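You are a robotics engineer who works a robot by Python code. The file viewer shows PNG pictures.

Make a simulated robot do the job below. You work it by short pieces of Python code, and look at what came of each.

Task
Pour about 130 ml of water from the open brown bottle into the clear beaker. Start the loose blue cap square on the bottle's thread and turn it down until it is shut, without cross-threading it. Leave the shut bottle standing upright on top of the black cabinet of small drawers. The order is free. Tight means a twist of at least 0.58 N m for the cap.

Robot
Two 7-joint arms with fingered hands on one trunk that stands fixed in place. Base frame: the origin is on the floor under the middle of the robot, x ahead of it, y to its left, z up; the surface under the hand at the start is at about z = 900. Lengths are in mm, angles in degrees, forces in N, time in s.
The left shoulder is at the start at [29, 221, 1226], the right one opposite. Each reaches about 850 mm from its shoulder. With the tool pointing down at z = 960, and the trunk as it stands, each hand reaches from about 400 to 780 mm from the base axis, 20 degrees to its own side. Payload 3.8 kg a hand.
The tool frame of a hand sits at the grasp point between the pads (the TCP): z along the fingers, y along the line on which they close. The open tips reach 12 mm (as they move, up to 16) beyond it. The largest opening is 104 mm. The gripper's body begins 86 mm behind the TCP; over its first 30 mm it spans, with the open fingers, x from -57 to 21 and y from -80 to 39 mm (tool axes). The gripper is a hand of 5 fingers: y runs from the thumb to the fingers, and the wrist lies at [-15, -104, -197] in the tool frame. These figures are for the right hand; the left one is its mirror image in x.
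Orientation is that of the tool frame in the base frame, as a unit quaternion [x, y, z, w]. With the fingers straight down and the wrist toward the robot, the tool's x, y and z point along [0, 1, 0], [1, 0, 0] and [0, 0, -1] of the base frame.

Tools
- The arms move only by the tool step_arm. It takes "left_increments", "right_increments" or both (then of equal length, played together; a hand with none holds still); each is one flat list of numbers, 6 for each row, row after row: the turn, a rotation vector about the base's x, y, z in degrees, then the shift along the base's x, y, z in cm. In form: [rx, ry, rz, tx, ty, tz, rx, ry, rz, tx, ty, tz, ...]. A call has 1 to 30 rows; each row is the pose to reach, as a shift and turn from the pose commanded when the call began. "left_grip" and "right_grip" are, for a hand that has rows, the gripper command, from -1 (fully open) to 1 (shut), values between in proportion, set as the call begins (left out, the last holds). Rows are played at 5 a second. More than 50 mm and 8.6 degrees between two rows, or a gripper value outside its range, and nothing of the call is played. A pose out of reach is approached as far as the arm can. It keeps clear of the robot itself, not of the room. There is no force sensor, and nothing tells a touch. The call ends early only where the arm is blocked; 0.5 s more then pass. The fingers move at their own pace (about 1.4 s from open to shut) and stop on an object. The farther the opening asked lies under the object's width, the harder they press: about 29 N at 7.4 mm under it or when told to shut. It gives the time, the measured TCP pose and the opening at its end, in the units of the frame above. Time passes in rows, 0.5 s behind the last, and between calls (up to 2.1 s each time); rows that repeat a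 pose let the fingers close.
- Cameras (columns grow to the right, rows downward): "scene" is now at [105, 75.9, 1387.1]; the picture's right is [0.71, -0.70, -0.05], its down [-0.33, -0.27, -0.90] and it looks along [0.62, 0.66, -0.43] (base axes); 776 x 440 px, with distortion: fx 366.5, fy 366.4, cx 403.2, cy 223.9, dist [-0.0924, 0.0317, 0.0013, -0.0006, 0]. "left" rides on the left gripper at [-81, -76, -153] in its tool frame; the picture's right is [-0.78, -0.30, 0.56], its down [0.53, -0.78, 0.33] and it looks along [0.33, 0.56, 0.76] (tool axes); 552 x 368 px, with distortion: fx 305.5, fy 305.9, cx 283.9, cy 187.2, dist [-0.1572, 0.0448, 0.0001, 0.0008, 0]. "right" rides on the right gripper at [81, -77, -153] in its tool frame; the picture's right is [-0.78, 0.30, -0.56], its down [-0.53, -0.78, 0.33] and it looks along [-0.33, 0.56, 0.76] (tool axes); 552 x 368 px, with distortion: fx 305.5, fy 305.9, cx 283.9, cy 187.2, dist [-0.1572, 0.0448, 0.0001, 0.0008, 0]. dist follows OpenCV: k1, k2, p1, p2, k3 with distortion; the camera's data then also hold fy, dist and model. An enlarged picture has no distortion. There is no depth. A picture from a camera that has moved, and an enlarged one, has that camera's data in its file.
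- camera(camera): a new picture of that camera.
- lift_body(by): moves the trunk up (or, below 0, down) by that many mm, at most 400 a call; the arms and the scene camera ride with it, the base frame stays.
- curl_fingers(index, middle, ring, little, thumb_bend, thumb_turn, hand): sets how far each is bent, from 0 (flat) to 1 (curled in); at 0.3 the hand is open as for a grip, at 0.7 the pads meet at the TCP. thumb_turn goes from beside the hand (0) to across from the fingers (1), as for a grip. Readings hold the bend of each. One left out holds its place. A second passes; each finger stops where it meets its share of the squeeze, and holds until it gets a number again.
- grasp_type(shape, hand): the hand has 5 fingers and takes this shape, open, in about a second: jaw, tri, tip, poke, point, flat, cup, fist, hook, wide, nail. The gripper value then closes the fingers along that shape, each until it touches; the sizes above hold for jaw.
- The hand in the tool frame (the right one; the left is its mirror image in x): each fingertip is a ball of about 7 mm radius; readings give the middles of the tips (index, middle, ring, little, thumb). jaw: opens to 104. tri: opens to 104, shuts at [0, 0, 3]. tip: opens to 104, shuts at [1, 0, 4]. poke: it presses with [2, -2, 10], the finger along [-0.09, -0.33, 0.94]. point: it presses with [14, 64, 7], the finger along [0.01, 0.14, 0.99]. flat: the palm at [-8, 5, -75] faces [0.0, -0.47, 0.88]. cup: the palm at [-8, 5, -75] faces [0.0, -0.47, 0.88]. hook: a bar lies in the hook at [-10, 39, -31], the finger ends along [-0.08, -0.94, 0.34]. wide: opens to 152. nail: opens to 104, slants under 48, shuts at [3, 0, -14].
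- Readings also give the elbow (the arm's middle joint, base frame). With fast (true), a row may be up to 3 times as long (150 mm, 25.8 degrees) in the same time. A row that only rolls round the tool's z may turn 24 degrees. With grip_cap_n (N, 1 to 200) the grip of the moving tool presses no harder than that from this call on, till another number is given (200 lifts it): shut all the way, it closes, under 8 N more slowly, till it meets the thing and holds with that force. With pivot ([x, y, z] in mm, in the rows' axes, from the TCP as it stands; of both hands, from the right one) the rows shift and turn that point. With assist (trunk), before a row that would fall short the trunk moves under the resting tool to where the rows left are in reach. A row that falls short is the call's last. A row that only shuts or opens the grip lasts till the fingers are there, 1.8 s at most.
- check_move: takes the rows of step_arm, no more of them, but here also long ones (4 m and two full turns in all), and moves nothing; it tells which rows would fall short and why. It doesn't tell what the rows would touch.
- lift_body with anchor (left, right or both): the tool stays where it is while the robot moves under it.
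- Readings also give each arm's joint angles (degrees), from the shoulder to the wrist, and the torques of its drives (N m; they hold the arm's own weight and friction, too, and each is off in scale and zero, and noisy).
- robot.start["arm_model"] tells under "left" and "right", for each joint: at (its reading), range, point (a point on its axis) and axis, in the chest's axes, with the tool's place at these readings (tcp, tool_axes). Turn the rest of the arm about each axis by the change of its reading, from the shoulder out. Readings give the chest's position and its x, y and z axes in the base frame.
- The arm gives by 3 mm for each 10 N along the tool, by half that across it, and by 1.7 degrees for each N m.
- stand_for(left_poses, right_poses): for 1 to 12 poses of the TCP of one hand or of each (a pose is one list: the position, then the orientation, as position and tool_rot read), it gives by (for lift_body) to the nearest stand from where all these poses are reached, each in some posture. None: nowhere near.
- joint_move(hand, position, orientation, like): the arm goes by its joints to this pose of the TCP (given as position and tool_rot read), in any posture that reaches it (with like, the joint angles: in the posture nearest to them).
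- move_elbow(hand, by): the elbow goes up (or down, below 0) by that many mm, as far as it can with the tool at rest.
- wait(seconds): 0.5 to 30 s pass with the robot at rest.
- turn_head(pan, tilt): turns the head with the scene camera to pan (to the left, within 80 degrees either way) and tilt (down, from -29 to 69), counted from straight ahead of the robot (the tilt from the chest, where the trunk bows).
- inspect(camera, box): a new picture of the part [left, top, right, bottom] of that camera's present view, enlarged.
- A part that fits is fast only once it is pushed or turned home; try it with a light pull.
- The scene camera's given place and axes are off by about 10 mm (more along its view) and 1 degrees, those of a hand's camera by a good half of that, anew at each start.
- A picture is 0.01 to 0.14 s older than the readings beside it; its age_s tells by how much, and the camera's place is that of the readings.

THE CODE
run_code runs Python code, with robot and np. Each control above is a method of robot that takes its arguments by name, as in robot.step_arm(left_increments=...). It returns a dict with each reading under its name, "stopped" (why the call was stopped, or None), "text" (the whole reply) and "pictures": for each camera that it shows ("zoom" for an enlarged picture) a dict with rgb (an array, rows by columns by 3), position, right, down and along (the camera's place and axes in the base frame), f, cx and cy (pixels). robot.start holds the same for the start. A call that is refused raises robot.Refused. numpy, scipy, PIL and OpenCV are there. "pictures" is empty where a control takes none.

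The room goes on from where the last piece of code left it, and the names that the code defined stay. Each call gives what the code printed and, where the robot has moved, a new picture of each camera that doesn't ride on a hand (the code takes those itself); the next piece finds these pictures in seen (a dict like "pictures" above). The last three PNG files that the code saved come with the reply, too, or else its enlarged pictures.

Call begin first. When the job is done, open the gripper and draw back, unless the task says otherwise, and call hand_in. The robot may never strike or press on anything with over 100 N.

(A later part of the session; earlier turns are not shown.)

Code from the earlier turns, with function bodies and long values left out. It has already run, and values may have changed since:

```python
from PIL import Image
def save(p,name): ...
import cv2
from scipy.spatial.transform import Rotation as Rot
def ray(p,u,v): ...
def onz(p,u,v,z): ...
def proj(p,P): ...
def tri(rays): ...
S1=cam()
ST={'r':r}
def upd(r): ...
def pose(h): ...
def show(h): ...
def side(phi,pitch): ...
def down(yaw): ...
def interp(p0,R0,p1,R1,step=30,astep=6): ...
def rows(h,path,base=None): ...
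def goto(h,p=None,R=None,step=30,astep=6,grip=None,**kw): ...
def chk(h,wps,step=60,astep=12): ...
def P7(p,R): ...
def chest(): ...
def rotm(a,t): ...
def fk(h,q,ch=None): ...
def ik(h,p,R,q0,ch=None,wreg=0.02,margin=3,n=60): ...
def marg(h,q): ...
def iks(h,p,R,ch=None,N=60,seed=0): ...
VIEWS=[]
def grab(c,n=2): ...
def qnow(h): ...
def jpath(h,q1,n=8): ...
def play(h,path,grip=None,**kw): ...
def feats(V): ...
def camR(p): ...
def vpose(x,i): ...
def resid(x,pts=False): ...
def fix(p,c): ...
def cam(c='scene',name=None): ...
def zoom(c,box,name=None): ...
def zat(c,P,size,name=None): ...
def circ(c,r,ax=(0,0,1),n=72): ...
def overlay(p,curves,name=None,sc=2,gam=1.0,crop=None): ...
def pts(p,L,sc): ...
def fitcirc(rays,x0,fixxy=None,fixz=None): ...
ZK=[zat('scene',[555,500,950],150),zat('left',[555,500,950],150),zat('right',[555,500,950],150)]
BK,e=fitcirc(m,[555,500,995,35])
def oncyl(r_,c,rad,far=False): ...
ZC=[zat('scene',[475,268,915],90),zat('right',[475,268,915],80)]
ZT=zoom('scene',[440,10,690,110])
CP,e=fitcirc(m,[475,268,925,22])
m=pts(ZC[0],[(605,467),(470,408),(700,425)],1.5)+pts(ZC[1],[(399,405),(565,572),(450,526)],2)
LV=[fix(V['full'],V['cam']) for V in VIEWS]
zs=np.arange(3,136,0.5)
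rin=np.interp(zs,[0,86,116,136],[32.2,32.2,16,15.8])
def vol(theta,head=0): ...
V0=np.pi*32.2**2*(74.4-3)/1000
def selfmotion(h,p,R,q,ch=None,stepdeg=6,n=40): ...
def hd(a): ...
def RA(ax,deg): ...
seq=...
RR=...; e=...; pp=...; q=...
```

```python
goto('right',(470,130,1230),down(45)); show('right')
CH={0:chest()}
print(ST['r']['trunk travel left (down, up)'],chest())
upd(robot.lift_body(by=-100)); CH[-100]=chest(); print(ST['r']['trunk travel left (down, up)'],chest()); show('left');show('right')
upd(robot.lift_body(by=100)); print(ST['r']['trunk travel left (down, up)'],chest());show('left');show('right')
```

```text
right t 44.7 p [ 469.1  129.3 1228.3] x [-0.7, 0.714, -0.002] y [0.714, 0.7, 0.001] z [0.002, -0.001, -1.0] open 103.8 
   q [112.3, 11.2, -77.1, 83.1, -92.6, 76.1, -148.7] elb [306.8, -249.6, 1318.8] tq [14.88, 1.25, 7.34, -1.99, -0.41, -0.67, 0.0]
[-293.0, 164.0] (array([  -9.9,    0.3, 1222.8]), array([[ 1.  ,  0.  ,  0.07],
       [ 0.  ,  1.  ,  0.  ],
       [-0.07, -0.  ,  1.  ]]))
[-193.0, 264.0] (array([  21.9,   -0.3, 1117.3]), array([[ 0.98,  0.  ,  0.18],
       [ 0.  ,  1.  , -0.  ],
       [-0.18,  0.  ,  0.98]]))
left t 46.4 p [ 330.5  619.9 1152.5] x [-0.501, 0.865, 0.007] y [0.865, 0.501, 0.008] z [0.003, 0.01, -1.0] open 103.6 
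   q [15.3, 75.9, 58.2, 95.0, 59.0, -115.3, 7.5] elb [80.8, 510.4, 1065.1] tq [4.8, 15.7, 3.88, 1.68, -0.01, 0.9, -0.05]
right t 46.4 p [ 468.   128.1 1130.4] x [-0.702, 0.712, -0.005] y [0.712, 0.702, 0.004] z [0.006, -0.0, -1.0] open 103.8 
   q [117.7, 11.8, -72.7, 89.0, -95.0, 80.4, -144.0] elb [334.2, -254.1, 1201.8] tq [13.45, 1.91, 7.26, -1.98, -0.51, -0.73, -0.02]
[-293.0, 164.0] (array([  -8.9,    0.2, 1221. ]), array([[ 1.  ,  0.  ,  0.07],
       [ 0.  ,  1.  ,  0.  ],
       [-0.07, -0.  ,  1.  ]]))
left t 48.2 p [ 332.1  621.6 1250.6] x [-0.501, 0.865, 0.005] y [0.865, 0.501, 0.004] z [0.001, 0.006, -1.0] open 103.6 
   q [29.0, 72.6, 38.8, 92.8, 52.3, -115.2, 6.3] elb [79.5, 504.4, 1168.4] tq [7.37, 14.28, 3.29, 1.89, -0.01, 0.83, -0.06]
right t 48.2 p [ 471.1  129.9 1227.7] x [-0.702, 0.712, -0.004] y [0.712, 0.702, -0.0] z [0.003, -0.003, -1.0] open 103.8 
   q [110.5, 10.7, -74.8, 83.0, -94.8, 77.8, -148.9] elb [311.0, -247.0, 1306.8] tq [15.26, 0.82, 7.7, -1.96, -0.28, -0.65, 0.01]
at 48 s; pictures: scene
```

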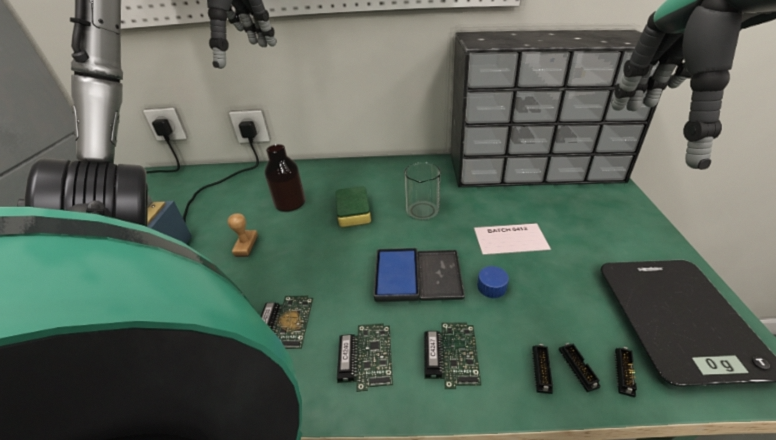

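```python
def ortho(p,z=900,x0=100,x1=1000,y0=-150,y1=900,res=1.0):
    # image: up = +x, left = +y
    X,Y=np.meshgrid(np.arange(x1,x0,-res),np.arange(y1,y0,-res),indexing='ij')
    uv=proj(p,np.c_[X.ravel(),Y.ravel(),np.full(X.size,z)]).astype(np.float32)
    im=cv2.remap(np.asarray(p['rgb'],np.uint8),uv[:,0].reshape(X.shape),uv[:,1].reshape(X.shape),cv2.INTER_LINEAR)
    for x in range(int(x0),int(x1),100):
        r_=int((x1-x)/res); cv2.line(im,(0,r_),(im.shape[1],r_),(255,255,0),1); cv2.putText(im,str(x),(2,r_-2),0,0.45,(255,255,255),1)
    for y in range(int(np.ceil(y0/100))*100,int(y1),100):
        c=int((y1-y)/res); cv2.line(im,(c,0),(c,im.shape[0]),(255,255,0),1); cv2.putText(im,str(y),(c+2,12),0,0.45,(255,255,255),1)
    return im
Image.fromarray(ortho(fix(S1,'scene'),x0=0)).save('map.png')
def feas(h,p,R,ch,seeds):
    best=None
    for s in seeds:
        q,e=ik(h,p,R,s,ch,margin=2,n=40)
        if e<1 and (best is None or marg(h,q)>marg(h,best)): best=q
    return best
RS=[[94,-12,-87,60,80,-57,14],[100,5,-70,70,80,-70,60],[100,5,-70,70,100,-70,-40],[90,-10,-60,50,90,-50,100]]
for cz in (0,-100):
  for loc in [(482,270,912),(505,235,1030),(530,200,1030),(510,180,1030)]:
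    print(cz,loc,[y for y in range(-60,170,10) if feas('right',loc,down(y),CH[cz],RS) is not None])
LS=[[-6,40,19,87,138,66,-8],[0,10,20,100,150,30,-60],[-20,45,16,113,120,30,0],[40,10,20,60,120,30,-60]]
for cz in (0,-100):
  for phi in (-30,-15,0,10):
    for loc in [(775,490,1275)]:
      q=feas('left',loc,side(phi,10),CH[cz],LS); print(cz,phi,loc,None if q is None else (np.round(q),np.round(fk('left',q,CH[cz])[2][3])))
for phi in (-60,-45,-30,-15):
    q=feas('left',(520,205,970),side(phi,10),CH[0],LS); print(phi,None if q is None else (np.round(q),np.round(fk('left',q,CH[0])[2][3])))
    if q is not None:
        for s in selfmotion('left',(520,205,970),side(phi,10),q,CH[0],stepdeg=12,n=10)[::3]: print('      ',np.round(s),np.round(fk('left',s,CH[0])[2][3]))
```

```text
0 (482, 270, 912) [20, 30, 40, 50, 60, 70, 80]
0 (505, 235, 1030) [0, 10, 20, 30, 40, 50, 60, 70, 80, 90]
0 (530, 200, 1030) [-10, 0, 10, 20, 30, 40, 50, 60, 70, 80, 90, 100]
0 (510, 180, 1030) [-30, -20, -10, 0, 10, 20, 30, 40, 50, 60, 70, 80, 90, 100, 110]
-100 (482, 270, 912) [20, 30, 40, 50, 60, 70, 80, 90, 100]
-100 (505, 235, 1030) [0, 10, 20, 30, 40, 50, 60, 70, 80, 90, 100]
-100 (530, 200, 1030) [-10, 0, 10, 20, 30, 40, 50, 60, 70, 80, 90, 100]
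-100 (510, 180, 1030) [-30, -20, -10, 0, 10, 20, 30, 40, 50, 60, 70, 80, 90, 100, 110, 120]
0 -30 (775, 490, 1275) (array([ 100.,    4.,   86.,   45.,  159.,   44., -167.]), array([ 317.,  271., 1253.]))
0 -15 (775, 490, 1275) (array([  83.,   -0.,   51.,   56.,  161.,   38., -130.]), array([ 320.,  243., 1181.]))
0 0 (775, 490, 1275) (array([ 73.,   9.,  17.,  55., 144.,  43., -78.]), array([ 307.,  278., 1142.]))
0 10 (775, 490, 1275) (array([ 76.,   6.,  17.,  49., 123.,  46., -62.]), array([ 314.,  261., 1158.]))
-100 -30 (775, 490, 1275) (array([-34., 138.,  26.,  46., 157., -13.,  59.]), array([ 239.,  405., 1254.]))
-100 -15 (775, 490, 1275) (array([  96.,    5.,   39.,   57.,  159.,   51., -120.]), array([ 352.,  263., 1108.]))
-100 0 (775, 490, 1275) (array([ 89.,  12.,  12.,  57., 150.,  54., -85.]), array([ 345.,  289., 1082.]))
-100 10 (775, 490, 1275) (array([ 92.,   8.,  13.,  52., 132.,  56., -72.]), array([ 350.,  269., 1096.]))
-60 (array([ -2.,  59., -20., 113., 136.,   8.,  -1.]), array([  42.,  465., 1057.]))
       [ -4.  55. -16. 113. 160.   6. -27.] [  34.  455. 1043.]
       [ -2.  59. -20. 113. 136.   8.  -1.] [  42.  465. 1057.]
       [  6.  66. -31. 113. 118.  14.  24.] [  60.  482. 1088.]
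       [ 25.  73. -55. 113. 113.  22.  36.] [  85.  494. 1126.]
       [ 48.  76. -81. 113. 112.  27.  42.] [ 103.  497. 1152.]
-45 (array([ -5.,  51., -20., 120., 144.,  28., -15.]), array([  28.,  442., 1027.]))
       [-10.  38. -10. 120. 159.  22. -42.] [  3. 396. 986.]
       [ -5.  51. -20. 120. 144.  28. -15.] [  28.  442. 1027.]
       [  9.  64. -39. 120. 137.  37.   4.] [  66.  476. 1079.]
       [ 31.  71. -64. 120. 135.  43.  15.] [  96.  488. 1118.]
       [ 54.  73. -90. 120. 135.  48.  22.] [ 119.  491. 1146.]
-30 (array([ -5.,  38., -22., 122., 138.,  45., -23.]), array([ 21., 391., 981.]))
       [-13.  -3.  -0. 122. 162.  24. -81.] [-27. 207. 933.]
       [-12.  12.  -7. 122. 147.  30. -54.] [-21. 279. 937.]
       [ -8.  31. -17. 122. 139.  41. -30.] [  6. 365. 965.]
       [  4.  50. -34. 122. 138.  53. -11.] [  54.  433. 1018.]
       [ 23.  61. -57. 122. 141.  62.   2.] [  99.  464. 1070.]
       [ 46.  65. -82. 122. 144.  68.  11.] [ 134.  472. 1110.]
-15 (array([ -1.,  26., -27., 120., 127.,  61., -24.]), array([ 32., 339., 951.]))
       [-13. -18.  -3. 120. 122.  26. -57.] [-23. 131. 946.]
       [ -9.   5. -14. 120. 121.  44. -39.] [-10. 238. 930.]
       [ -1.  26. -27. 120. 127.  61. -24.] [ 32. 339. 951.]
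       [ 14.  43. -46. 120. 135.  75. -11.] [ 89. 405. 999.]
       [ 34.  52. -68. 120. 144.  85.   0.] [ 139.  434. 1051.]
       [ 56.  54. -92. 120. 152.  91.  11.] [ 182.  441. 1099.]
at 48 s; pictures: map.png
```

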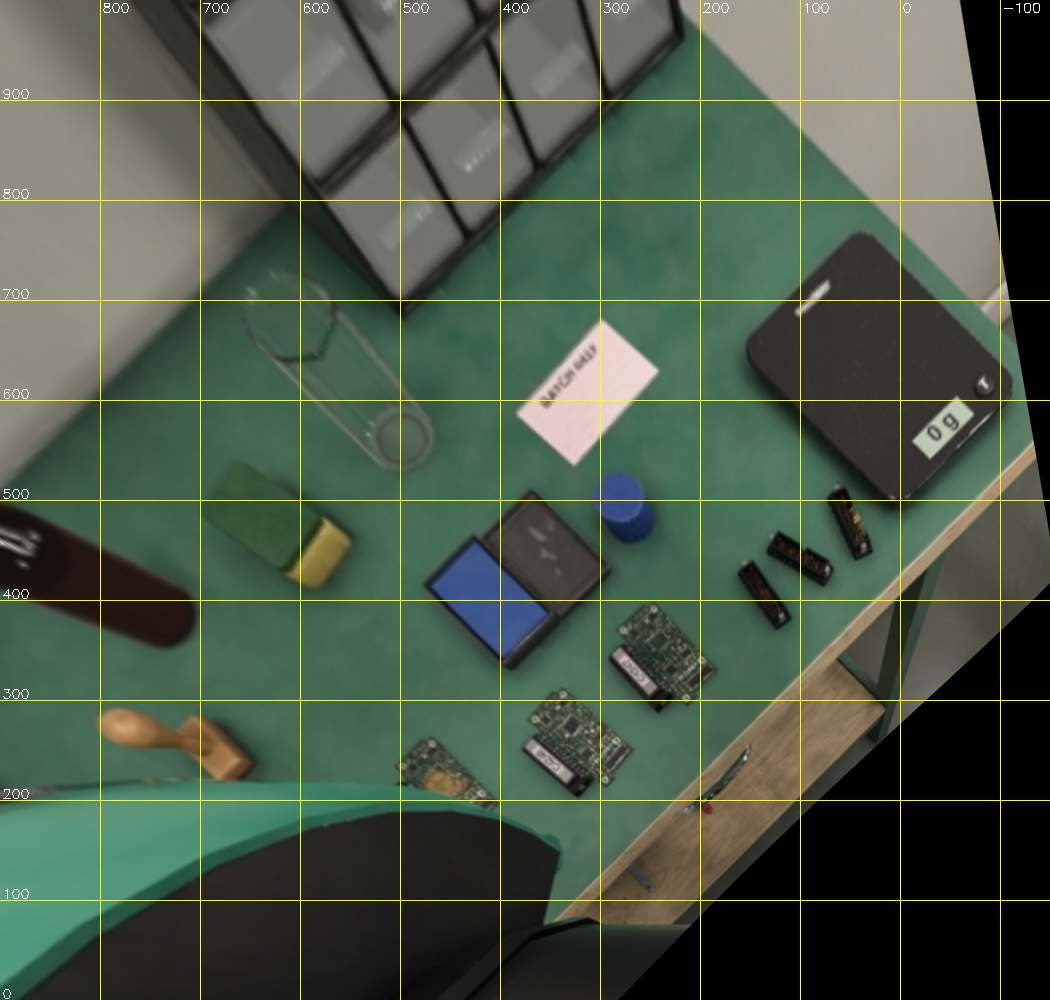

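```python
pT=np.array([400,590,1120.]);RT=side(20,15)
qT,e=ik('left',pT,RT,[-6,45,10,110,145,70,-20]); print(qT,e)
for s in selfmotion('left',pT,RT,qT,stepdeg=12,n=8)[::2]: print('      ',np.round(s),np.round(fk('left',s)[2][3]))
jpath('left',qT,10)
```

```text
[ 17.36  -4.6   45.76 131.92 161.    58.43 -98.92] 2.4771243125298708
       [  29.  -14.   53.  132.  163.   54. -115.] [168. 173. 963.]
       [ 17.  -5.  46. 132. 161.  58. -99.] [118. 219. 938.]
       [  6.   8.  41. 132. 163.  63. -83.] [ 61. 279. 932.]
0 tcp [ 331.  620. 1250.] w 671 wrist [ 233.  580. 1447.] elb [  81.  505. 1165.]
1 tcp [ 408.  579. 1251.] w 697 wrist [ 250.  574. 1409.] elb [  95.  494. 1130.]
2 tcp [ 461.  525. 1276.] w 697 wrist [ 263.  565. 1371.] elb [ 106.  477. 1096.]
3 tcp [ 484.  480. 1321.] w 681 wrist [ 273.  553. 1336.] elb [ 115.  456. 1063.]
4 tcp [ 477.  461. 1372.] w 663 wrist [ 279.  539. 1302.] elb [ 122.  430. 1034.]
5 tcp [ 450.  475. 1411.] w 654 wrist [ 282.  522. 1271.] elb [ 127.  401. 1007.]
6 tcp [ 418.  519. 1419.] w 662 wrist [ 282.  504. 1243.] elb [129. 369. 984.]
7 tcp [ 394.  573. 1387.] w 683 wrist [ 279.  484. 1217.] elb [129. 334. 966.]
8 tcp [ 384.  616. 1316.] w 705 wrist [ 273.  464. 1194.] elb [127. 296. 951.]
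9 tcp [ 388.  625. 1220.] w 715 wrist [ 266.  444. 1174.] elb [123. 258. 942.]
10 tcp [ 401.  589. 1120.] w 699 wrist [ 256.  423. 1157.] elb [118. 219. 938.]
at 48 s; pictures: none, as the robot has not moved
```

```python
for pT,RT in [(np.array([360,660,1120.]),side(45,5)),(np.array([400,640,1120.]),side(35,0)),(np.array([335,685,975.]),side(45,10))]:
    qT,e=ik('left',pT,RT,[-6,40,19,100,138,66,-8]); print(pT,qT,e)
    for s in selfmotion('left',pT,RT,qT,stepdeg=12,n=12)[::2]: print('      ',np.round(s),np.round(fk('left',s)[2][3]))
pT,RT=np.array([400,640,1120.]),side(35,0)
qT,e=ik('left',pT,RT,[10,40,5,120,150,80,-30]); print(qT); jpath('left',qT,10)
```

```text
[ 360.  660. 1120.] [-14.68  40.17  30.98 120.73 145.93  83.93 -27.38] 0.02339556046296868
       [ 45. -21.  66. 121. 129.  27. -92.] [ 226.  143. 1014.]
       [ 33. -14.  56. 121. 125.  36. -78.] [186. 172. 974.]
       [ 21.  -5.  47. 121. 126.  47. -67.] [137. 217. 945.]
       [ 11.   7.  40. 121. 129.  59. -56.] [ 85. 274. 935.]
       [  0.  20.  35. 121. 135.  70. -45.] [ 37. 335. 948.]
       [-10.  33.  32. 121. 142.  80. -33.] [ -0. 395. 984.]
       [-20.  47.  31. 121. 150.  88. -21.] [ -24.  445. 1036.]
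       [-33.  59.  35. 121. 159.  93. -10.] [ -33.  480. 1095.]
[ 400.  640. 1120.] [-15.7   40.83  28.31 119.57 144.6   73.74 -21.05] 0.003447098915615971
       [  42.  -22.   65.  120.  151.   22. -106.] [ 215.  139. 1005.]
       [ 34. -17.  57. 120. 141.  27. -89.] [185. 160. 977.]
       [ 24. -10.  49. 120. 135.  34. -73.] [146. 194. 950.]
       [ 13.   0.  42. 120. 133.  44. -59.] [ 99. 243. 934.]
       [  3.  13.  35. 120. 134.  54. -46.] [ 51. 303. 937.]
       [ -6.  27.  31. 120. 139.  65. -33.] [ 11. 366. 964.]
       [-16.  41.  28. 120. 145.  74. -21.] [ -17.  423. 1010.]
       [-27.  55.  29. 120. 152.  81.  -9.] [ -28.  467. 1070.]
       [-41.  66.  35. 120. 159.  86.   2.] [ -26.  494. 1128.]
[335. 685. 975.] [-22.42  33.91  26.44 108.24 139.81  72.98 -12.34] 0.0037518248665193202
       [ 38. -19.  78. 108. 133.  14. -86.] [195. 151. 985.]
       [ 29. -17.  70. 108. 123.  20. -69.] [162. 162. 963.]
       [ 18. -12.  59. 108. 120.  30. -56.] [114. 187. 939.]
       [  6.  -3.  49. 108. 121.  41. -44.] [ 61. 226. 926.]
       [ -4.   8.  40. 108. 126.  52. -34.] [ 11. 278. 931.]
       [-14.  20.  32. 108. 132.  63. -23.] [-28. 337. 955.]
       [-22.  34.  26. 108. 140.  73. -12.] [-51. 395. 996.]
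       [-31.  48.  22. 108. 149.  81.  -1.] [ -54.  446. 1050.]
       [-40.  62.  21. 108. 159.  87.  11.] [ -39.  484. 1108.]
[-15.33  40.31  28.35 119.59 144.34  73.44 -21.54]
0 tcp [ 331.  620. 1250.] w 671 wrist [ 233.  580. 1447.] elb [  81.  505. 1165.]
1 tcp [ 409.  591. 1248.] w 706 wrist [ 261.  570. 1414.] elb [  83.  501. 1146.]
2 tcp [ 471.  546. 1257.] w 719 wrist [ 284.  559. 1379.] elb [  82.  495. 1127.]
3 tcp [ 510.  500. 1276.] w 714 wrist [ 302.  547. 1342.] elb [  78.  489. 1108.]
4 tcp [ 528.  466. 1302.] w 703 wrist [ 315.  534. 1305.] elb [  71.  482. 1090.]
5 tcp [ 529.  457. 1327.] w 698 wrist [ 323.  520. 1268.] elb [  62.  474. 1072.]
6 tcp [ 520.  476. 1339.] w 704 wrist [ 326.  505. 1232.] elb [  51.  465. 1056.]
7 tcp [ 504.  517. 1328.] w 722 wrist [ 325.  490. 1197.] elb [  37.  455. 1041.]
8 tcp [ 481.  569. 1287.] w 741 wrist [ 320.  474. 1164.] elb [  21.  444. 1028.]
9 tcp [ 447.  615. 1214.] w 750 wrist [ 311.  458. 1133.] elb [   3.  433. 1017.]
10 tcp [ 400.  640. 1120.] w 734 wrist [ 298.  441. 1105.] elb [ -16.  421. 1008.]
at 48 s; pictures: none, as the robot has not moved
```

```python
def jmove(h,q):
    f=fk(h,q); r=upd(robot.joint_move(hand=h,position=[float(x) for x in f[0]],orientation=[float(x) for x in Rot.from_matrix(f[1]).as_quat()],like=[float(x) for x in q])); show(h); return r
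q0=qnow('left')
for k in (0.25,0.5,0.75,1.0):
    jmove('left',q0+(qT-q0)*k)
    if np.abs(qnow('left')-(q0+(qT-q0)*k)).max()>25: print('differs'); break
cam('left','a.png');
```

```text
left t 50.8 p [ 492.2  523.3 1265.3] x [0.013, 0.991, -0.131] y [0.81, 0.066, 0.582] z [0.586, -0.113, -0.802] open 103.7 
   q [48.2, 115.2, -36.6, 99.6, 129.9, -25.1, -13.3] elb [-23.7, 493.5, 1311.8] tq [5.11, 9.35, 8.7, -2.86, 0.12, 1.07, -0.06]
differs
at 51 s; pictures: scene, a.png
```

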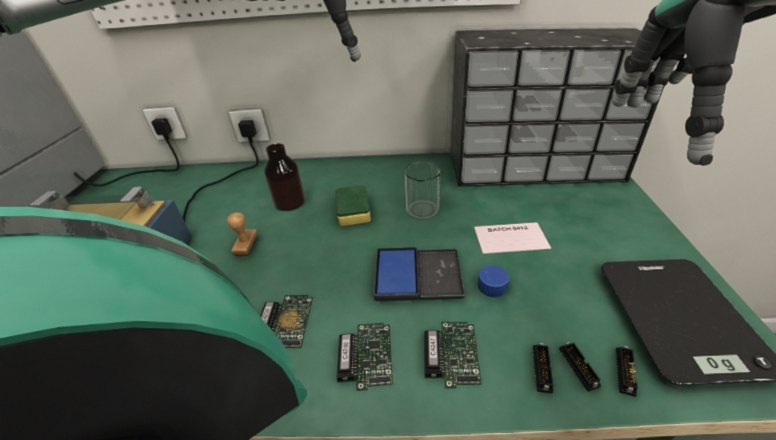

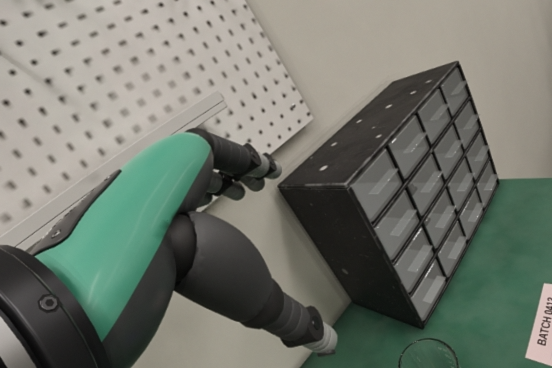

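```python
ZT2=zoom('left',[260,50,480,200]); overlay(ZT2,[],'z0.png',sc=2,gam=0.6)
jpath('left',qT,10)
```

```text
0 tcp [ 493.  522. 1265.] w 718 wrist [ 293.  553. 1360.] elb [ -27.  493. 1313.]
1 tcp [ 540.  463. 1271.] w 710 wrist [ 332.  519. 1333.] elb [   5.  504. 1293.]
2 tcp [ 570.  415. 1280.] w 697 wrist [ 359.  486. 1305.] elb [  33.  511. 1266.]
3 tcp [ 587.  385. 1290.] w 688 wrist [ 376.  458. 1276.] elb [  54.  513. 1235.]
4 tcp [ 594.  376. 1300.] w 687 wrist [ 384.  436. 1250.] elb [  68.  512. 1199.]
5 tcp [ 593.  390. 1302.] w 696 wrist [ 385.  421. 1224.] elb [  73.  506. 1162.]
6 tcp [ 583.  425. 1294.] w 713 wrist [ 380.  413. 1200.] elb [  70.  497. 1124.]
7 tcp [ 562.  475. 1270.] w 733 wrist [ 368.  413. 1176.] elb [  59.  483. 1088.]
8 tcp [ 526.  533. 1231.] w 749 wrist [ 351.  418. 1152.] elb [  40.  466. 1056.]
9 tcp [ 473.  591. 1179.] w 752 wrist [ 328.  428. 1128.] elb [  15.  445. 1029.]
10 tcp [ 400.  640. 1120.] w 734 wrist [ 298.  441. 1105.] elb [ -16.  421. 1008.]
at 51 s; pictures: z0.png
```

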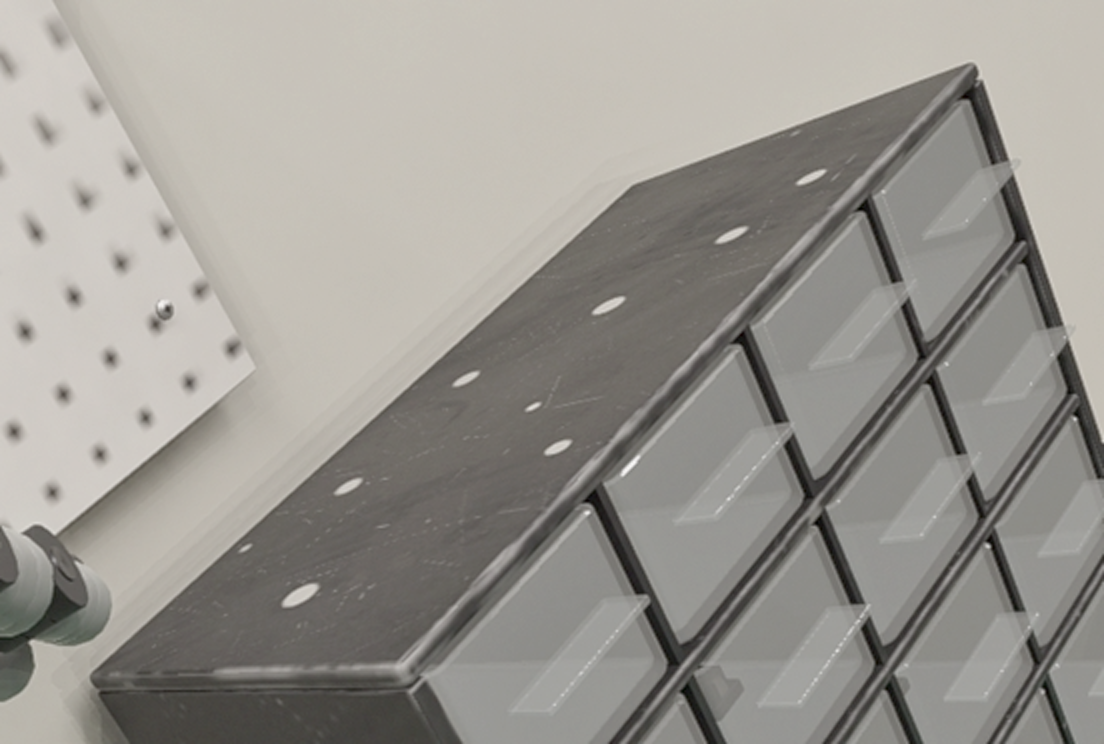

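```python
for a,b in [((185,249),(300,595)),((332,223),(348,486)),((388,270),(557,447)),((503,215),(466,379)),((624,232),(608,306)),((746,244),(731,235)),((120,294),(403,667)),((73,218),(93,677))]:
    print(tri(pts(ZT,[a],1.5)+pts(ZT2,[b],2)))
q0=qnow('left'); path=[]
for k in np.linspace(0,0.6,14)[1:]:
    f=fk('left',q0+(qT-q0)*k); path.append((f[0]-np.array([50,20,0])*np.sin(np.pi*k),Rot.from_matrix(f[1])))
print(robot.check_move(left_increments=rows('left',path))['text'])
play('left',path); show('left'); print(q0+(qT-q0)*0.6)
```

```text
(array([ 764.18,  521.62, 1198.3 ]), [0.4, 0.4])
(array([ 847.75,  497.82, 1197.86]), [0.6, 0.6])
(array([ 778.42,  429.37, 1198.06]), [0.6, 0.6])
(array([ 902.22,  441.06, 1197.92]), [1.1, 1.1])
(array([ 898.41,  382.37, 1197.58]), [1.1, 1.1])
(array([ 903.62,  331.97, 1197.53]), [1.0, 1.0])
(array([ 679.95,  494.67, 1198.22]), [1.0, 1.0])
(array([ 788.53,  604.42, 1198.17]), [0.9, 0.9])
every row is in reach
left fingertips at the last pose, as now bent (base frame): [[548.0, 444.0, 1336.0], [553.0, 454.0, 1324.0], [553.0, 466.0, 1311.0], [538.0, 479.0, 1296.0], [528.0, 361.0, 1256.0]]
left t 54.2 p [ 537.   404.4 1292.8] x [0.245, 0.604, -0.759] y [0.176, 0.742, 0.647] z [0.953, -0.292, 0.076] open 103.7 
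   q [54.2, 98.0, -55.8, 123.1, 138.8, 52.1, 3.3] elb [29.6, 514.7, 1240.1] tq [8.09, 7.59, 7.9, -0.77, -0.78, 0.55, -0.14]
[ 10.08  70.27   2.37 111.6  138.56  34.02 -18.25]
at 54 s; pictures: scene
```

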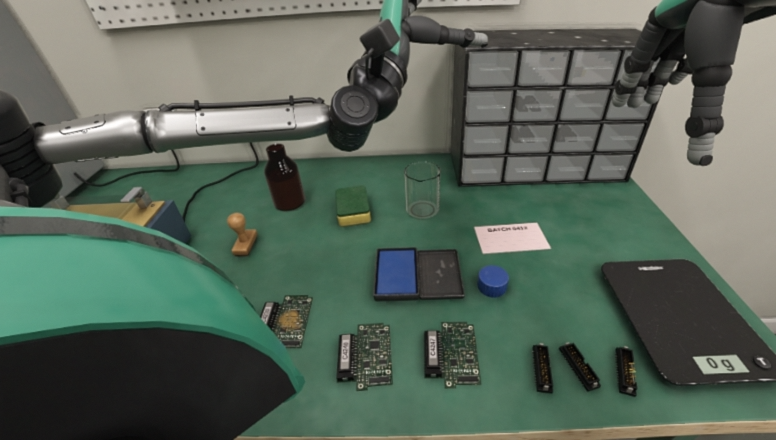

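```python
r=upd(robot.move_elbow(hand='left',by=-120)); show('left')
chk('left',[((490,530,1190),side(10,0)),((400,640,1120),side(35,0))])
goto('left',(490,530,1190),side(10,0)); show('left')
```

```text
left t 56.9 p [ 537.5  404.8 1292.9] x [0.242, 0.604, -0.76] y [0.176, 0.743, 0.646] z [0.954, -0.29, 0.074] open 103.7 
   q [147.9, 101.2, -142.5, 123.1, 139.2, 43.5, -9.9] elb [26.1, 511.6, 1171.9] tq [7.5, -9.97, 8.25, 0.56, -0.8, 0.39, -0.09]
7 left hand would fall short: row 4 (row 4: joint 3, 5 at its end (1 is at the shoulder); short by 19.0 mm and 6.0 degrees; another posture of the arm reaches the last pose; with assist the robot looks for a place from which the rows are in reach)
left fingertips at the last pose, as now bent (base frame): [[368.0, 689.0, 1127.0], [368.0, 691.0, 1110.0], [364.0, 689.0, 1093.0], [350.0, 676.0, 1078.0], [434.0, 593.0, 1121.0]]
!! off target by 18.6 mm 5.7 deg [  3.6 -14.5  11.1] ['left hand out of reach, approached as far as the arm can: row 8 (row 8: joint 3, 5 at its end (1 is at the shoulder); short by 19.0 mm and 6.0 degrees)', "left joints allow a turn about the tool's z of: [330.0, 0.0]"]
left t 59.1 p [ 493.6  515.5 1201.1] x [0.023, 0.082, -0.996] y [-0.124, 0.989, 0.079] z [0.992, 0.122, 0.033] open 103.7 
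   q [149.4, 109.7, -146.3, 127.2, 163.9, 68.8, -9.0] elb [4.0, 502.6, 1136.4] tq [6.21, -9.95, 7.81, 1.74, -1.1, -0.17, -0.2]
at 59 s; pictures: scene
```

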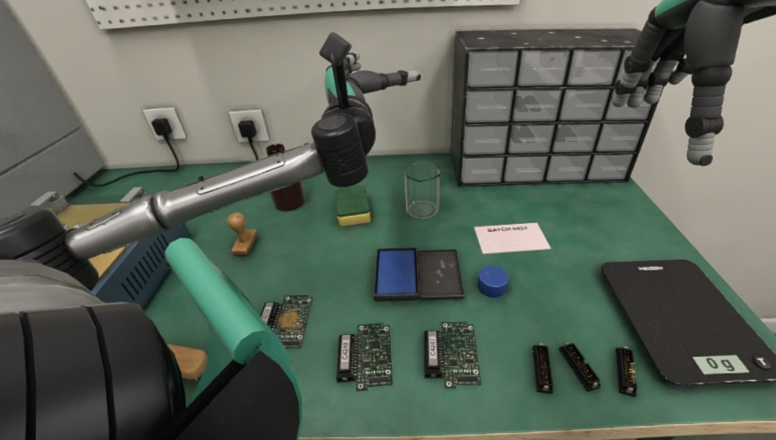

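```python
pT,RT=np.array([430,600,1150.]),side(25,0)
qT,e=ik('left',pT,RT,[-15,45,25,120,148,75,-20]); print(qT,e); jpath('left',qT,10)
for s in selfmotion('left',pT,RT,qT,stepdeg=12,n=12)[::2]: print('      ',np.round(s),np.round(fk('left',s)[2][3]))
```

```text
[-17.38  45.9   29.01 124.44 152.78  71.39 -22.9 ] 0.0173076573739724
0 tcp [ 493.  516. 1202.] w 713 wrist [ 311.  389. 1172.] elb [   4.  502. 1137.]
1 tcp [ 496.  512. 1247.] w 712 wrist [ 314.  392. 1197.] elb [   7.  511. 1176.]
2 tcp [ 513.  477. 1282.] w 701 wrist [ 326.  375. 1216.] elb [  27.  514. 1206.]
3 tcp [ 535.  426. 1302.] w 680 wrist [ 341.  345. 1227.] elb [  57.  513. 1219.]
4 tcp [ 553.  374. 1309.] w 656 wrist [ 353.  312. 1229.] elb [  89.  509. 1214.]
5 tcp [ 563.  337. 1307.] w 638 wrist [ 361.  286. 1227.] elb [ 114.  501. 1192.]
6 tcp [ 567.  329. 1297.] w 635 wrist [ 364.  274. 1220.] elb [ 125.  492. 1156.]
7 tcp [ 564.  356. 1277.] w 652 wrist [ 364.  283. 1209.] elb [ 118.  481. 1114.]
8 tcp [ 548.  417. 1242.] w 683 wrist [ 357.  313. 1190.] elb [  91.  469. 1074.]
9 tcp [ 507.  503. 1195.] w 714 wrist [ 337.  362. 1163.] elb [  45.  456. 1043.]
10 tcp [ 430.  600. 1150.] w 727 wrist [ 295.  422. 1135.] elb [ -16.  441. 1030.]
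       [  40.  -22.   58.  124.  162.   31. -116.] [ 207.  135. 1001.]
       [ 30. -16.  51. 124. 154.  35. -99.] [174. 165. 969.]
       [ 21.  -7.  43. 124. 149.  41. -82.] [134. 207. 944.]
       [ 11.   4.  37. 124. 146.  48. -66.] [ 89. 262. 934.]
       [  2.  18.  32. 124. 146.  56. -51.] [ 45. 324. 944.]
       [ -7.  32.  29. 124. 148.  64. -37.] [  8. 387. 977.]
       [-17.  46.  29. 124. 153.  71. -23.] [ -16.  441. 1030.]
       [-30.  59.  33. 124. 158.  77. -10.] [ -26.  479. 1091.]
       [-46.  68.  42. 124. 163.  81.  -0.] [ -25.  499. 1143.]
at 59 s; pictures: none, as the robot has not moved
```

```python
try:
    r=jmove('left',qT)
    print([l for l in r['text'].split('\n') if not l.startswith(('left_','right_','chest','head','time'))])
except robot.Refused as e: print('refused',e)
```

```text
left t 64.9 p [ 430.2  601.6 1150.3] x [0.001, 0.002, -1.0] y [-0.424, 0.906, 0.001] z [0.906, 0.424, 0.002] open 103.7 
   q [-28.3, 57.4, 31.9, 124.3, 157.3, 76.3, -11.2] elb [-28.7, 472.9, 1085.5] tq [5.15, 9.67, 6.88, 2.46, -1.05, -0.13, -0.2]
['trunk travel left (down, up): [-293.0, 164.0]']
at 65 s; pictures: scene
```

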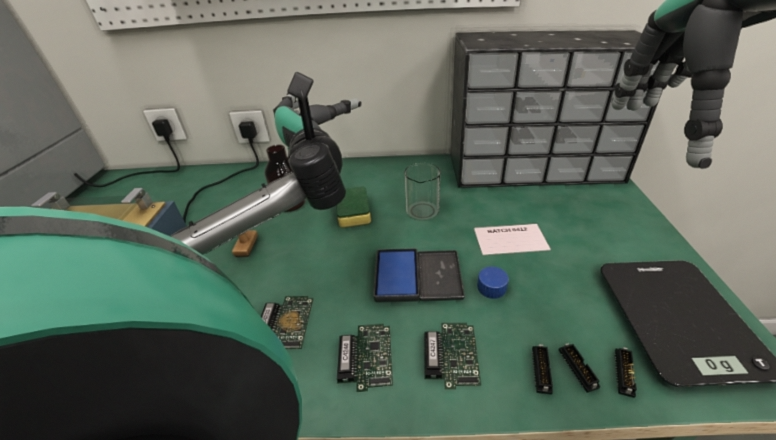

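```python
def mkpath(h,wps,step=30,astep=6):
    p0,R0=pose(h); path=[]
    for p,R in wps:
        p=p0 if p is None else np.array(p,float); R=R0 if R is None else R
        path+=interp(p0,R0,p,R,step,astep); p0,R0=p,R
    return path
def okpath(h,path,verbose=False):
    idx=np.unique(np.round(np.linspace(0,len(path)-1,min(30,len(path)))).astype(int))
    t=robot.check_move(**{h+'_increments':rows(h,[path[i] for i in idx])})['text']
    ok='every row is in reach' in t
    if verbose or not ok: print(t)
    return ok
def go(h,wps,step=30,astep=6,grip=None,hold=0,**kw):
    path=mkpath(h,wps,step,astep)
    if not okpath(h,path): raise RuntimeError('not in reach, nothing moved')
    r=play(h,path+[path[-1]]*hold,grip,**kw); show(h)
    if r.get('stopped'): raise RuntimeError('stopped')
    return r
BOT=np.array([384.6,734.8])
RG=side(45,10)
go('left',[((375,725,1110),RG)],hold=2)
p=cam('left','a.png')
for nm,uv,z in (('stamp base',(243,247),912),('fix',(190,240),900)): print(nm,onz(fix(VIEWS[0]['full'],'scene'),*uv,z))
print(tri([ray(LV[9],361,343),ray(LV[12],42,46),ray(LV[0],237,224)]))
okpath('left',mkpath('left',[((393,743,970),RG),((393,743,1060),RG),((500,560,1060),side(10,10)),((505,555,1035),RA(hd(47),88)*side(10,10))]),True)
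```

```text
left t 66.6 p [ 374.7  722.7 1109. ] x [-0.124, -0.124, -0.984] y [-0.706, 0.709, -0.001] z [0.698, 0.695, -0.175] open 103.7 
   q [-9.4, 43.8, 33.6, 108.5, 153.2, 77.3, -32.0] elb [7.1, 433.2, 1019.6] tq [6.32, 13.02, 5.22, 4.35, -1.06, -0.35, -0.1]
stamp base [240.02 668.56 912.  ]
fix [175.07 789.75 900.  ]
(array([245.83, 674.53, 960.11]), [2.4, 1.8, 1.5])
every row is in reach
left fingertips at the last pose, as now bent (base frame): [[534.0, 581.0, 1080.0], [521.0, 592.0, 1081.0], [506.0, 599.0, 1086.0], [484.0, 594.0, 1096.0], [483.0, 530.0, 987.0]]
at 67 s; pictures: scene, a.png
```

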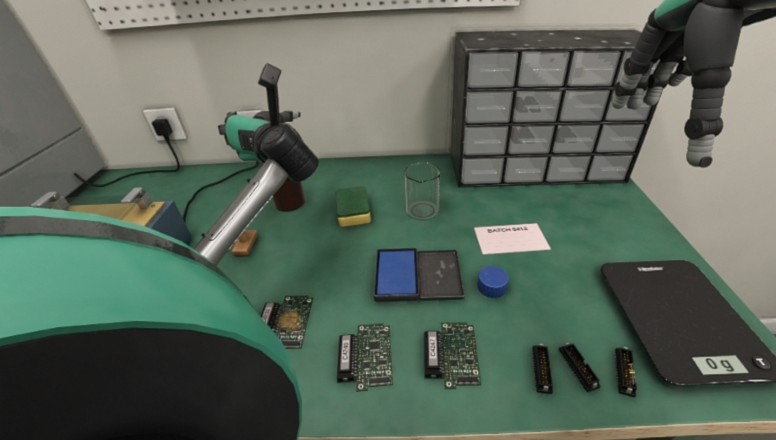

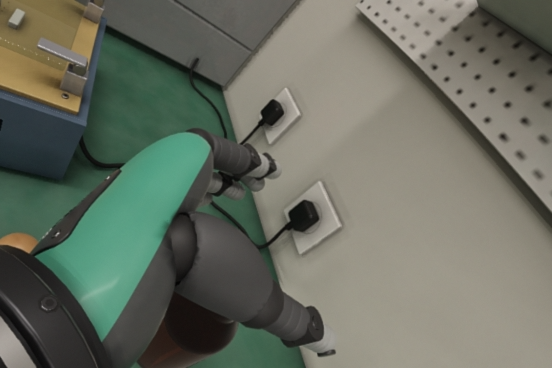

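```python
q=qnow('right'); qR=q.copy(); qR[4]+=180; qR[5]*=-1; qR[6]+=180; print(q,qR); jpath('right',qR,8)
```

```text
[ 110.4   10.5  -74.5   82.8  -94.8   78.  -149.1] [110.4  10.5 -74.5  82.8  85.2 -78.   30.9]
0 tcp [ 470.  131. 1230.] w 426 wrist [ 406.   47. 1428.] elb [ 309. -245. 1310.]
1 tcp [ 396.  219. 1285.] w 436 wrist [ 406.   47. 1428.] elb [ 309. -245. 1310.]
2 tcp [ 361.  262. 1389.] w 441 wrist [ 406.   47. 1428.] elb [ 309. -245. 1310.]
3 tcp [ 391.  262. 1489.] w 462 wrist [ 406.   47. 1428.] elb [ 309. -245. 1310.]
4 tcp [ 471.  234. 1532.] w 500 wrist [ 406.   47. 1428.] elb [ 309. -245. 1310.]
5 tcp [ 553.  200. 1497.] w 535 wrist [ 406.   47. 1428.] elb [ 309. -245. 1310.]
6 tcp [ 588.  174. 1404.] w 541 wrist [ 406.   47. 1428.] elb [ 309. -245. 1310.]
7 tcp [ 555.  154. 1301.] w 504 wrist [ 406.   47. 1428.] elb [ 309. -245. 1310.]
8 tcp [ 470.  131. 1230.] w 426 wrist [ 406.   47. 1428.] elb [ 309. -245. 1310.]
at 67 s; pictures: none, as the robot has not moved
```

```python
try:
    r=jmove('right',qR)
except robot.Refused as e: print('refused',e)
```

```text
right t 72.1 p [ 469.7  130.4 1229.2] x [-0.7, 0.714, 0.0] y [0.714, 0.7, 0.0] z [0.0, 0.0, -1.0] open 103.8 
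   q [112.1, 10.8, -76.7, 82.7, 87.0, -76.3, 31.3] elb [303.9, -251.1, 1317.4] tq [14.18, 1.85, 7.16, -1.86, -0.47, 0.61, 0.0]
at 72 s; pictures: scene
```

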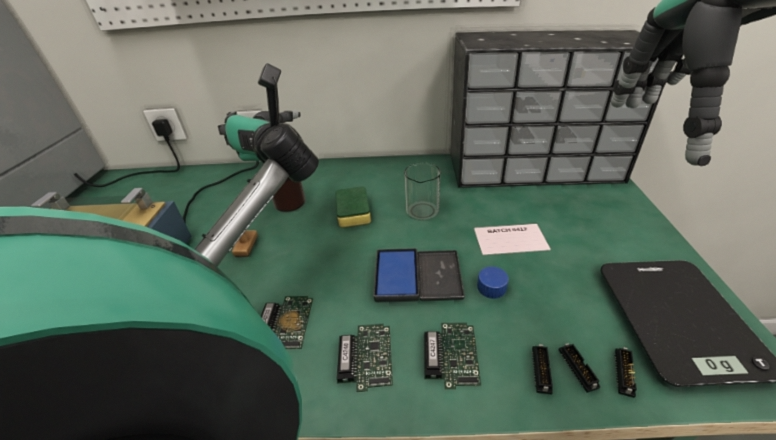

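```python
def rside(phi,pitch):
    return side(phi,pitch)*Rot.from_euler('z',180,degrees=True)
def campred(h,p,R):
    c=cam(h); p0,R0=pose(h); T=(R*R0.inv()).as_matrix(); c=dict(c)
    c['position']=np.array(p)+T@(c['position']-p0)
    for k in ('right','down','along'): c[k]=T@c[k]
    return c
for p,R in [((580,230,1040),rside(115,25)),((600,210,1030),rside(120,20)),((620,200,1040),rside(120,25)),((600,180,1040),rside(130,20))]:
    c=campred('right',p,R); print(c['position'],proj(c,[[561,498,900],[561,498,993],[384,735,970],[480,580,1040]]).round().tolist(),okpath('right',mkpath('right',[(p,R)])))
    q,e=ik('right',p,R,qnow('right')); print('   ',q,e,fk('right',q)[2][[3,5]].round().tolist())
```

```text
[ 558.68   97.53 1183.76] [[210.0, 234.0], [169.0, 198.0], [77.0, 238.0], [92.0, 204.0]] True
    [ 70.14  -2.32 -61.88  46.24 107.68 -39.65  14.4 ] 0.17833901250176087 [[302.0, -183.0, 1114.0], [563.0, 18.0, 1110.0]]
right hand would fall short: row 12 (row 12: the arm is stretched; short by 5.0 mm and 1.0 degrees; the last pose is in reach with the trunk moved by -150.0 mm; with assist the robot looks for a place from which the rows are in reach)
right fingertips at the last pose, as now bent (base frame): [[648.0, 243.0, 1036.0], [651.0, 240.0, 1020.0], [656.0, 231.0, 1005.0], [666.0, 211.0, 998.0], [548.0, 182.0, 1030.0]]
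[ 596.36   65.69 1163.53] [[216.0, 231.0], [174.0, 197.0], [101.0, 232.0], [107.0, 201.0]] False
    [ 76.83 -15.48 -51.04  11.03 121.26 -55.4  -12.39] 2.9930004192157345 [[299.0, -120.0, 1155.0], [601.0, -8.0, 1084.0]]
right hand would fall short: row 12 (row 12: the arm is stretched; short by 17.0 mm and 4.0 degrees; the last pose is in reach with the trunk moved by -50.0 mm; with assist the robot looks for a place from which the rows are in reach)
right fingertips at the last pose, as now bent (base frame): [[668.0, 234.0, 1046.0], [672.0, 229.0, 1030.0], [677.0, 220.0, 1016.0], [687.0, 198.0, 1011.0], [568.0, 172.0, 1040.0]]
[ 610.3    66.17 1183.76] [[195.0, 233.0], [155.0, 199.0], [78.0, 227.0], [86.0, 200.0]] False
    [ 81.15 -17.59 -48.27   5.   115.65 -57.28 -13.39] 14.802437183923903 [[300.0, -111.0, 1178.0], [606.0, -12.0, 1107.0]]
right hand would fall short: row 11, 12 (row 11: the arm is stretched; short by 11.0 mm and 3.0 degrees; the last pose is in reach with the trunk moved by -200.0 mm; with assist the robot looks for a place from which the rows are in reach)
right fingertips at the last pose, as now bent (base frame): [[641.0, 221.0, 1046.0], [645.0, 218.0, 1030.0], [651.0, 211.0, 1015.0], [665.0, 192.0, 1008.0], [554.0, 144.0, 1040.0]]
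[ 621.47   37.25 1173.53] [[235.0, 203.0], [198.0, 168.0], [133.0, 192.0], [139.0, 167.0]] False
    [ 79.96 -15.21 -50.58   5.   122.58 -68.58 -17.36] 26.99662701610179 [[303.0, -122.0, 1170.0], [611.0, -36.0, 1092.0]]
at 72 s; pictures: scene
```

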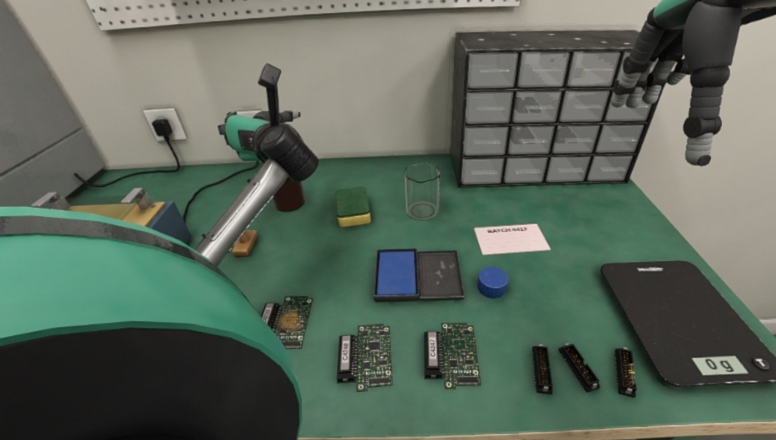

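```python
go('right',[((590,220,1080),rside(108,25)),((590,220,1025),rside(108,18))])
go('left',[((380,730,1040),RG)],hold=2)
cam('right','a.png'); cam('left','b.png'); zat('right',[360,680,980],300,'c.png');
```

```text
right t 75.9 p [ 590.5  220.8 1027.2] x [-0.102, 0.292, 0.951] y [0.951, 0.309, 0.007] z [-0.292, 0.905, -0.309] open 103.8 
   q [63.0, -0.2, -57.5, 51.0, 105.7, -32.3, 16.2] elb [287.0, -193.0, 1079.5] tq [17.39, -2.15, 4.83, 5.15, 0.44, 0.51, -0.05]
left t 78.0 p [ 381.   731.  1039.3] x [-0.124, -0.124, -0.984] y [-0.706, 0.709, -0.001] z [0.698, 0.695, -0.175] open 103.7 
   q [-9.5, 40.1, 28.6, 101.1, 146.6, 71.2, -23.4] elb [5.8, 418.4, 1004.3] tq [6.37, 12.47, 5.09, 4.64, -1.04, -0.17, -0.2]
at 78 s; pictures: scene, a.png, b.png, c.png
```

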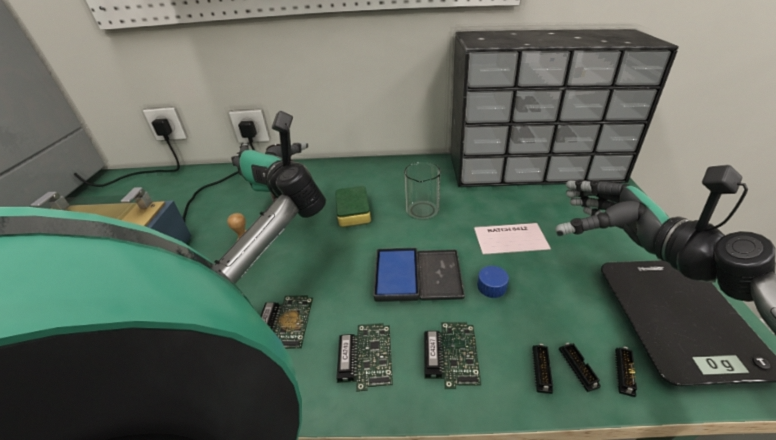

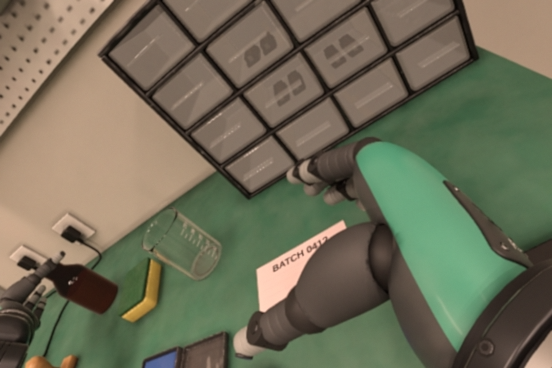

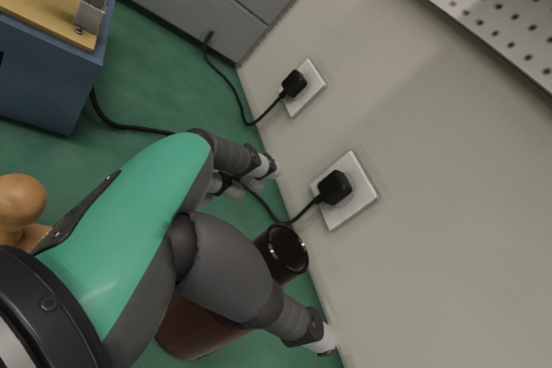

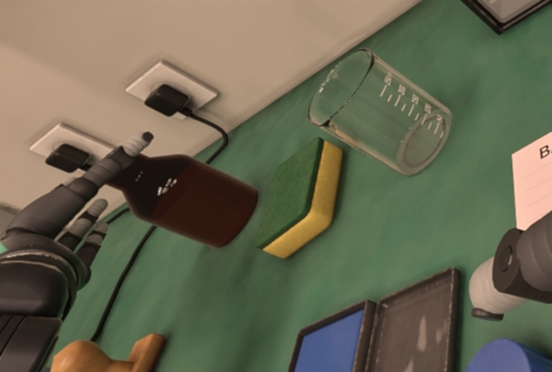

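```python
PG=np.r_[BOT+10*hd(45)[:2],969]
go('left',[(PG,RG)],step=15,hold=2)
def upright(p,name,sc=1.5,gam=1.0,curves=[],about=None):
    im=overlay(p,curves,None,sc,gam); H,W=im.shape[:2]
    if about is None:
        o,d=ray(p,W/sc/2,H/sc/2); about=o+400*d
    uv=proj(p,[about,np.array(about)+[0,0,10]]); dv=uv[1]-uv[0]; ang=np.degrees(np.arctan2(dv[0],-dv[1]))
    Image.fromarray(im).rotate(ang,Image.BICUBIC,expand=True).save(name)
cam('left','b.png'); upright(zat('right',[360,680,960],220),'c.png',gam=0.7); zat('scene',[360,680,960],260,'a.png');
```

```text
left t 79.6 p [390.8 740.5 970.5] x [-0.122, -0.124, -0.985] y [-0.712, 0.702, -0.0] z [0.691, 0.701, -0.174] open 103.7 
   q [-5.7, 38.1, 21.9, 89.0, 139.2, 65.8, -13.1] elb [19.7, 413.1, 993.4] tq [7.09, 12.16, 4.83, 4.49, -1.11, -0.05, -0.2]
at 80 s; pictures: scene, b.png, c.png, a.png
```

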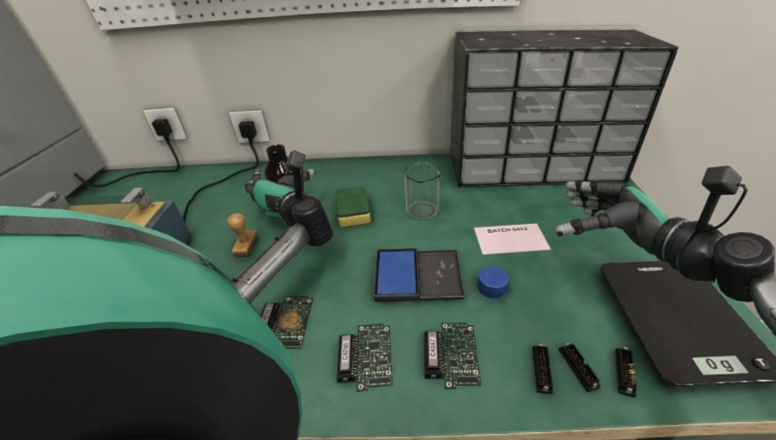

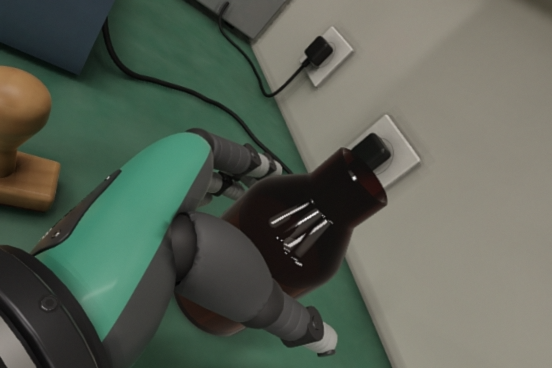

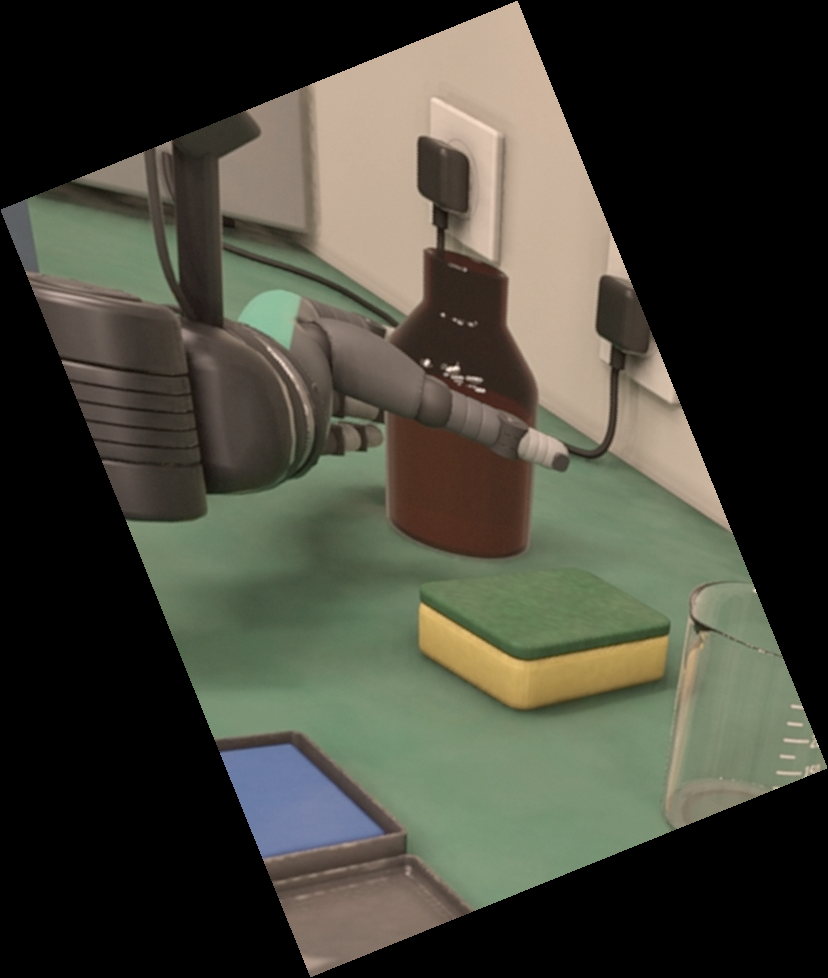

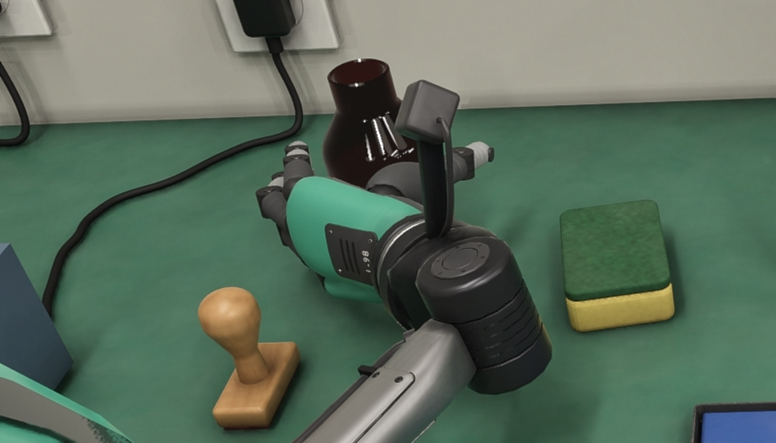

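```python
def gval(o): return float(np.clip(1-2*o/104,-1,1))
def fing(h):
    r=ST['r']; print('  open',r[h+'_opening'],'bend',r[h+'_bend'],'tips',r[h+'_fingertips'])
def grip(h,g,n=3,**kw):
    r=upd(robot.step_arm(**{h+'_increments':[0.]*6*n,h+'_grip':g},**kw)); fing(h); return r
PG[2]=967.5
go('left',[(PG,RG)],step=15,hold=2)
grip('left',gval(78)); cam('left','a.png')
```

```text
left t 80.3 p [393.3 743.3 966.2] x [-0.122, -0.123, -0.985] y [-0.704, 0.71, -0.002] z [0.7, 0.693, -0.173] open 103.7 
   q [-5.7, 38.2, 21.8, 88.2, 139.1, 64.8, -12.6] elb [19.7, 413.1, 993.4] tq [6.76, 12.74, 4.92, 5.26, -1.02, 0.04, -0.19]
  open 79.1 bend [0.4, 0.4, 0.4, 0.4, 0.39, 0.99] tips [[-5.6, 45.9, 4.3], [11.0, 45.9, 4.3], [26.5, 47.0, -0.7], [42.9, 48.0, -15.0], [0.1, -47.9, 2.8]]
at 82 s; pictures: scene, a.png
```

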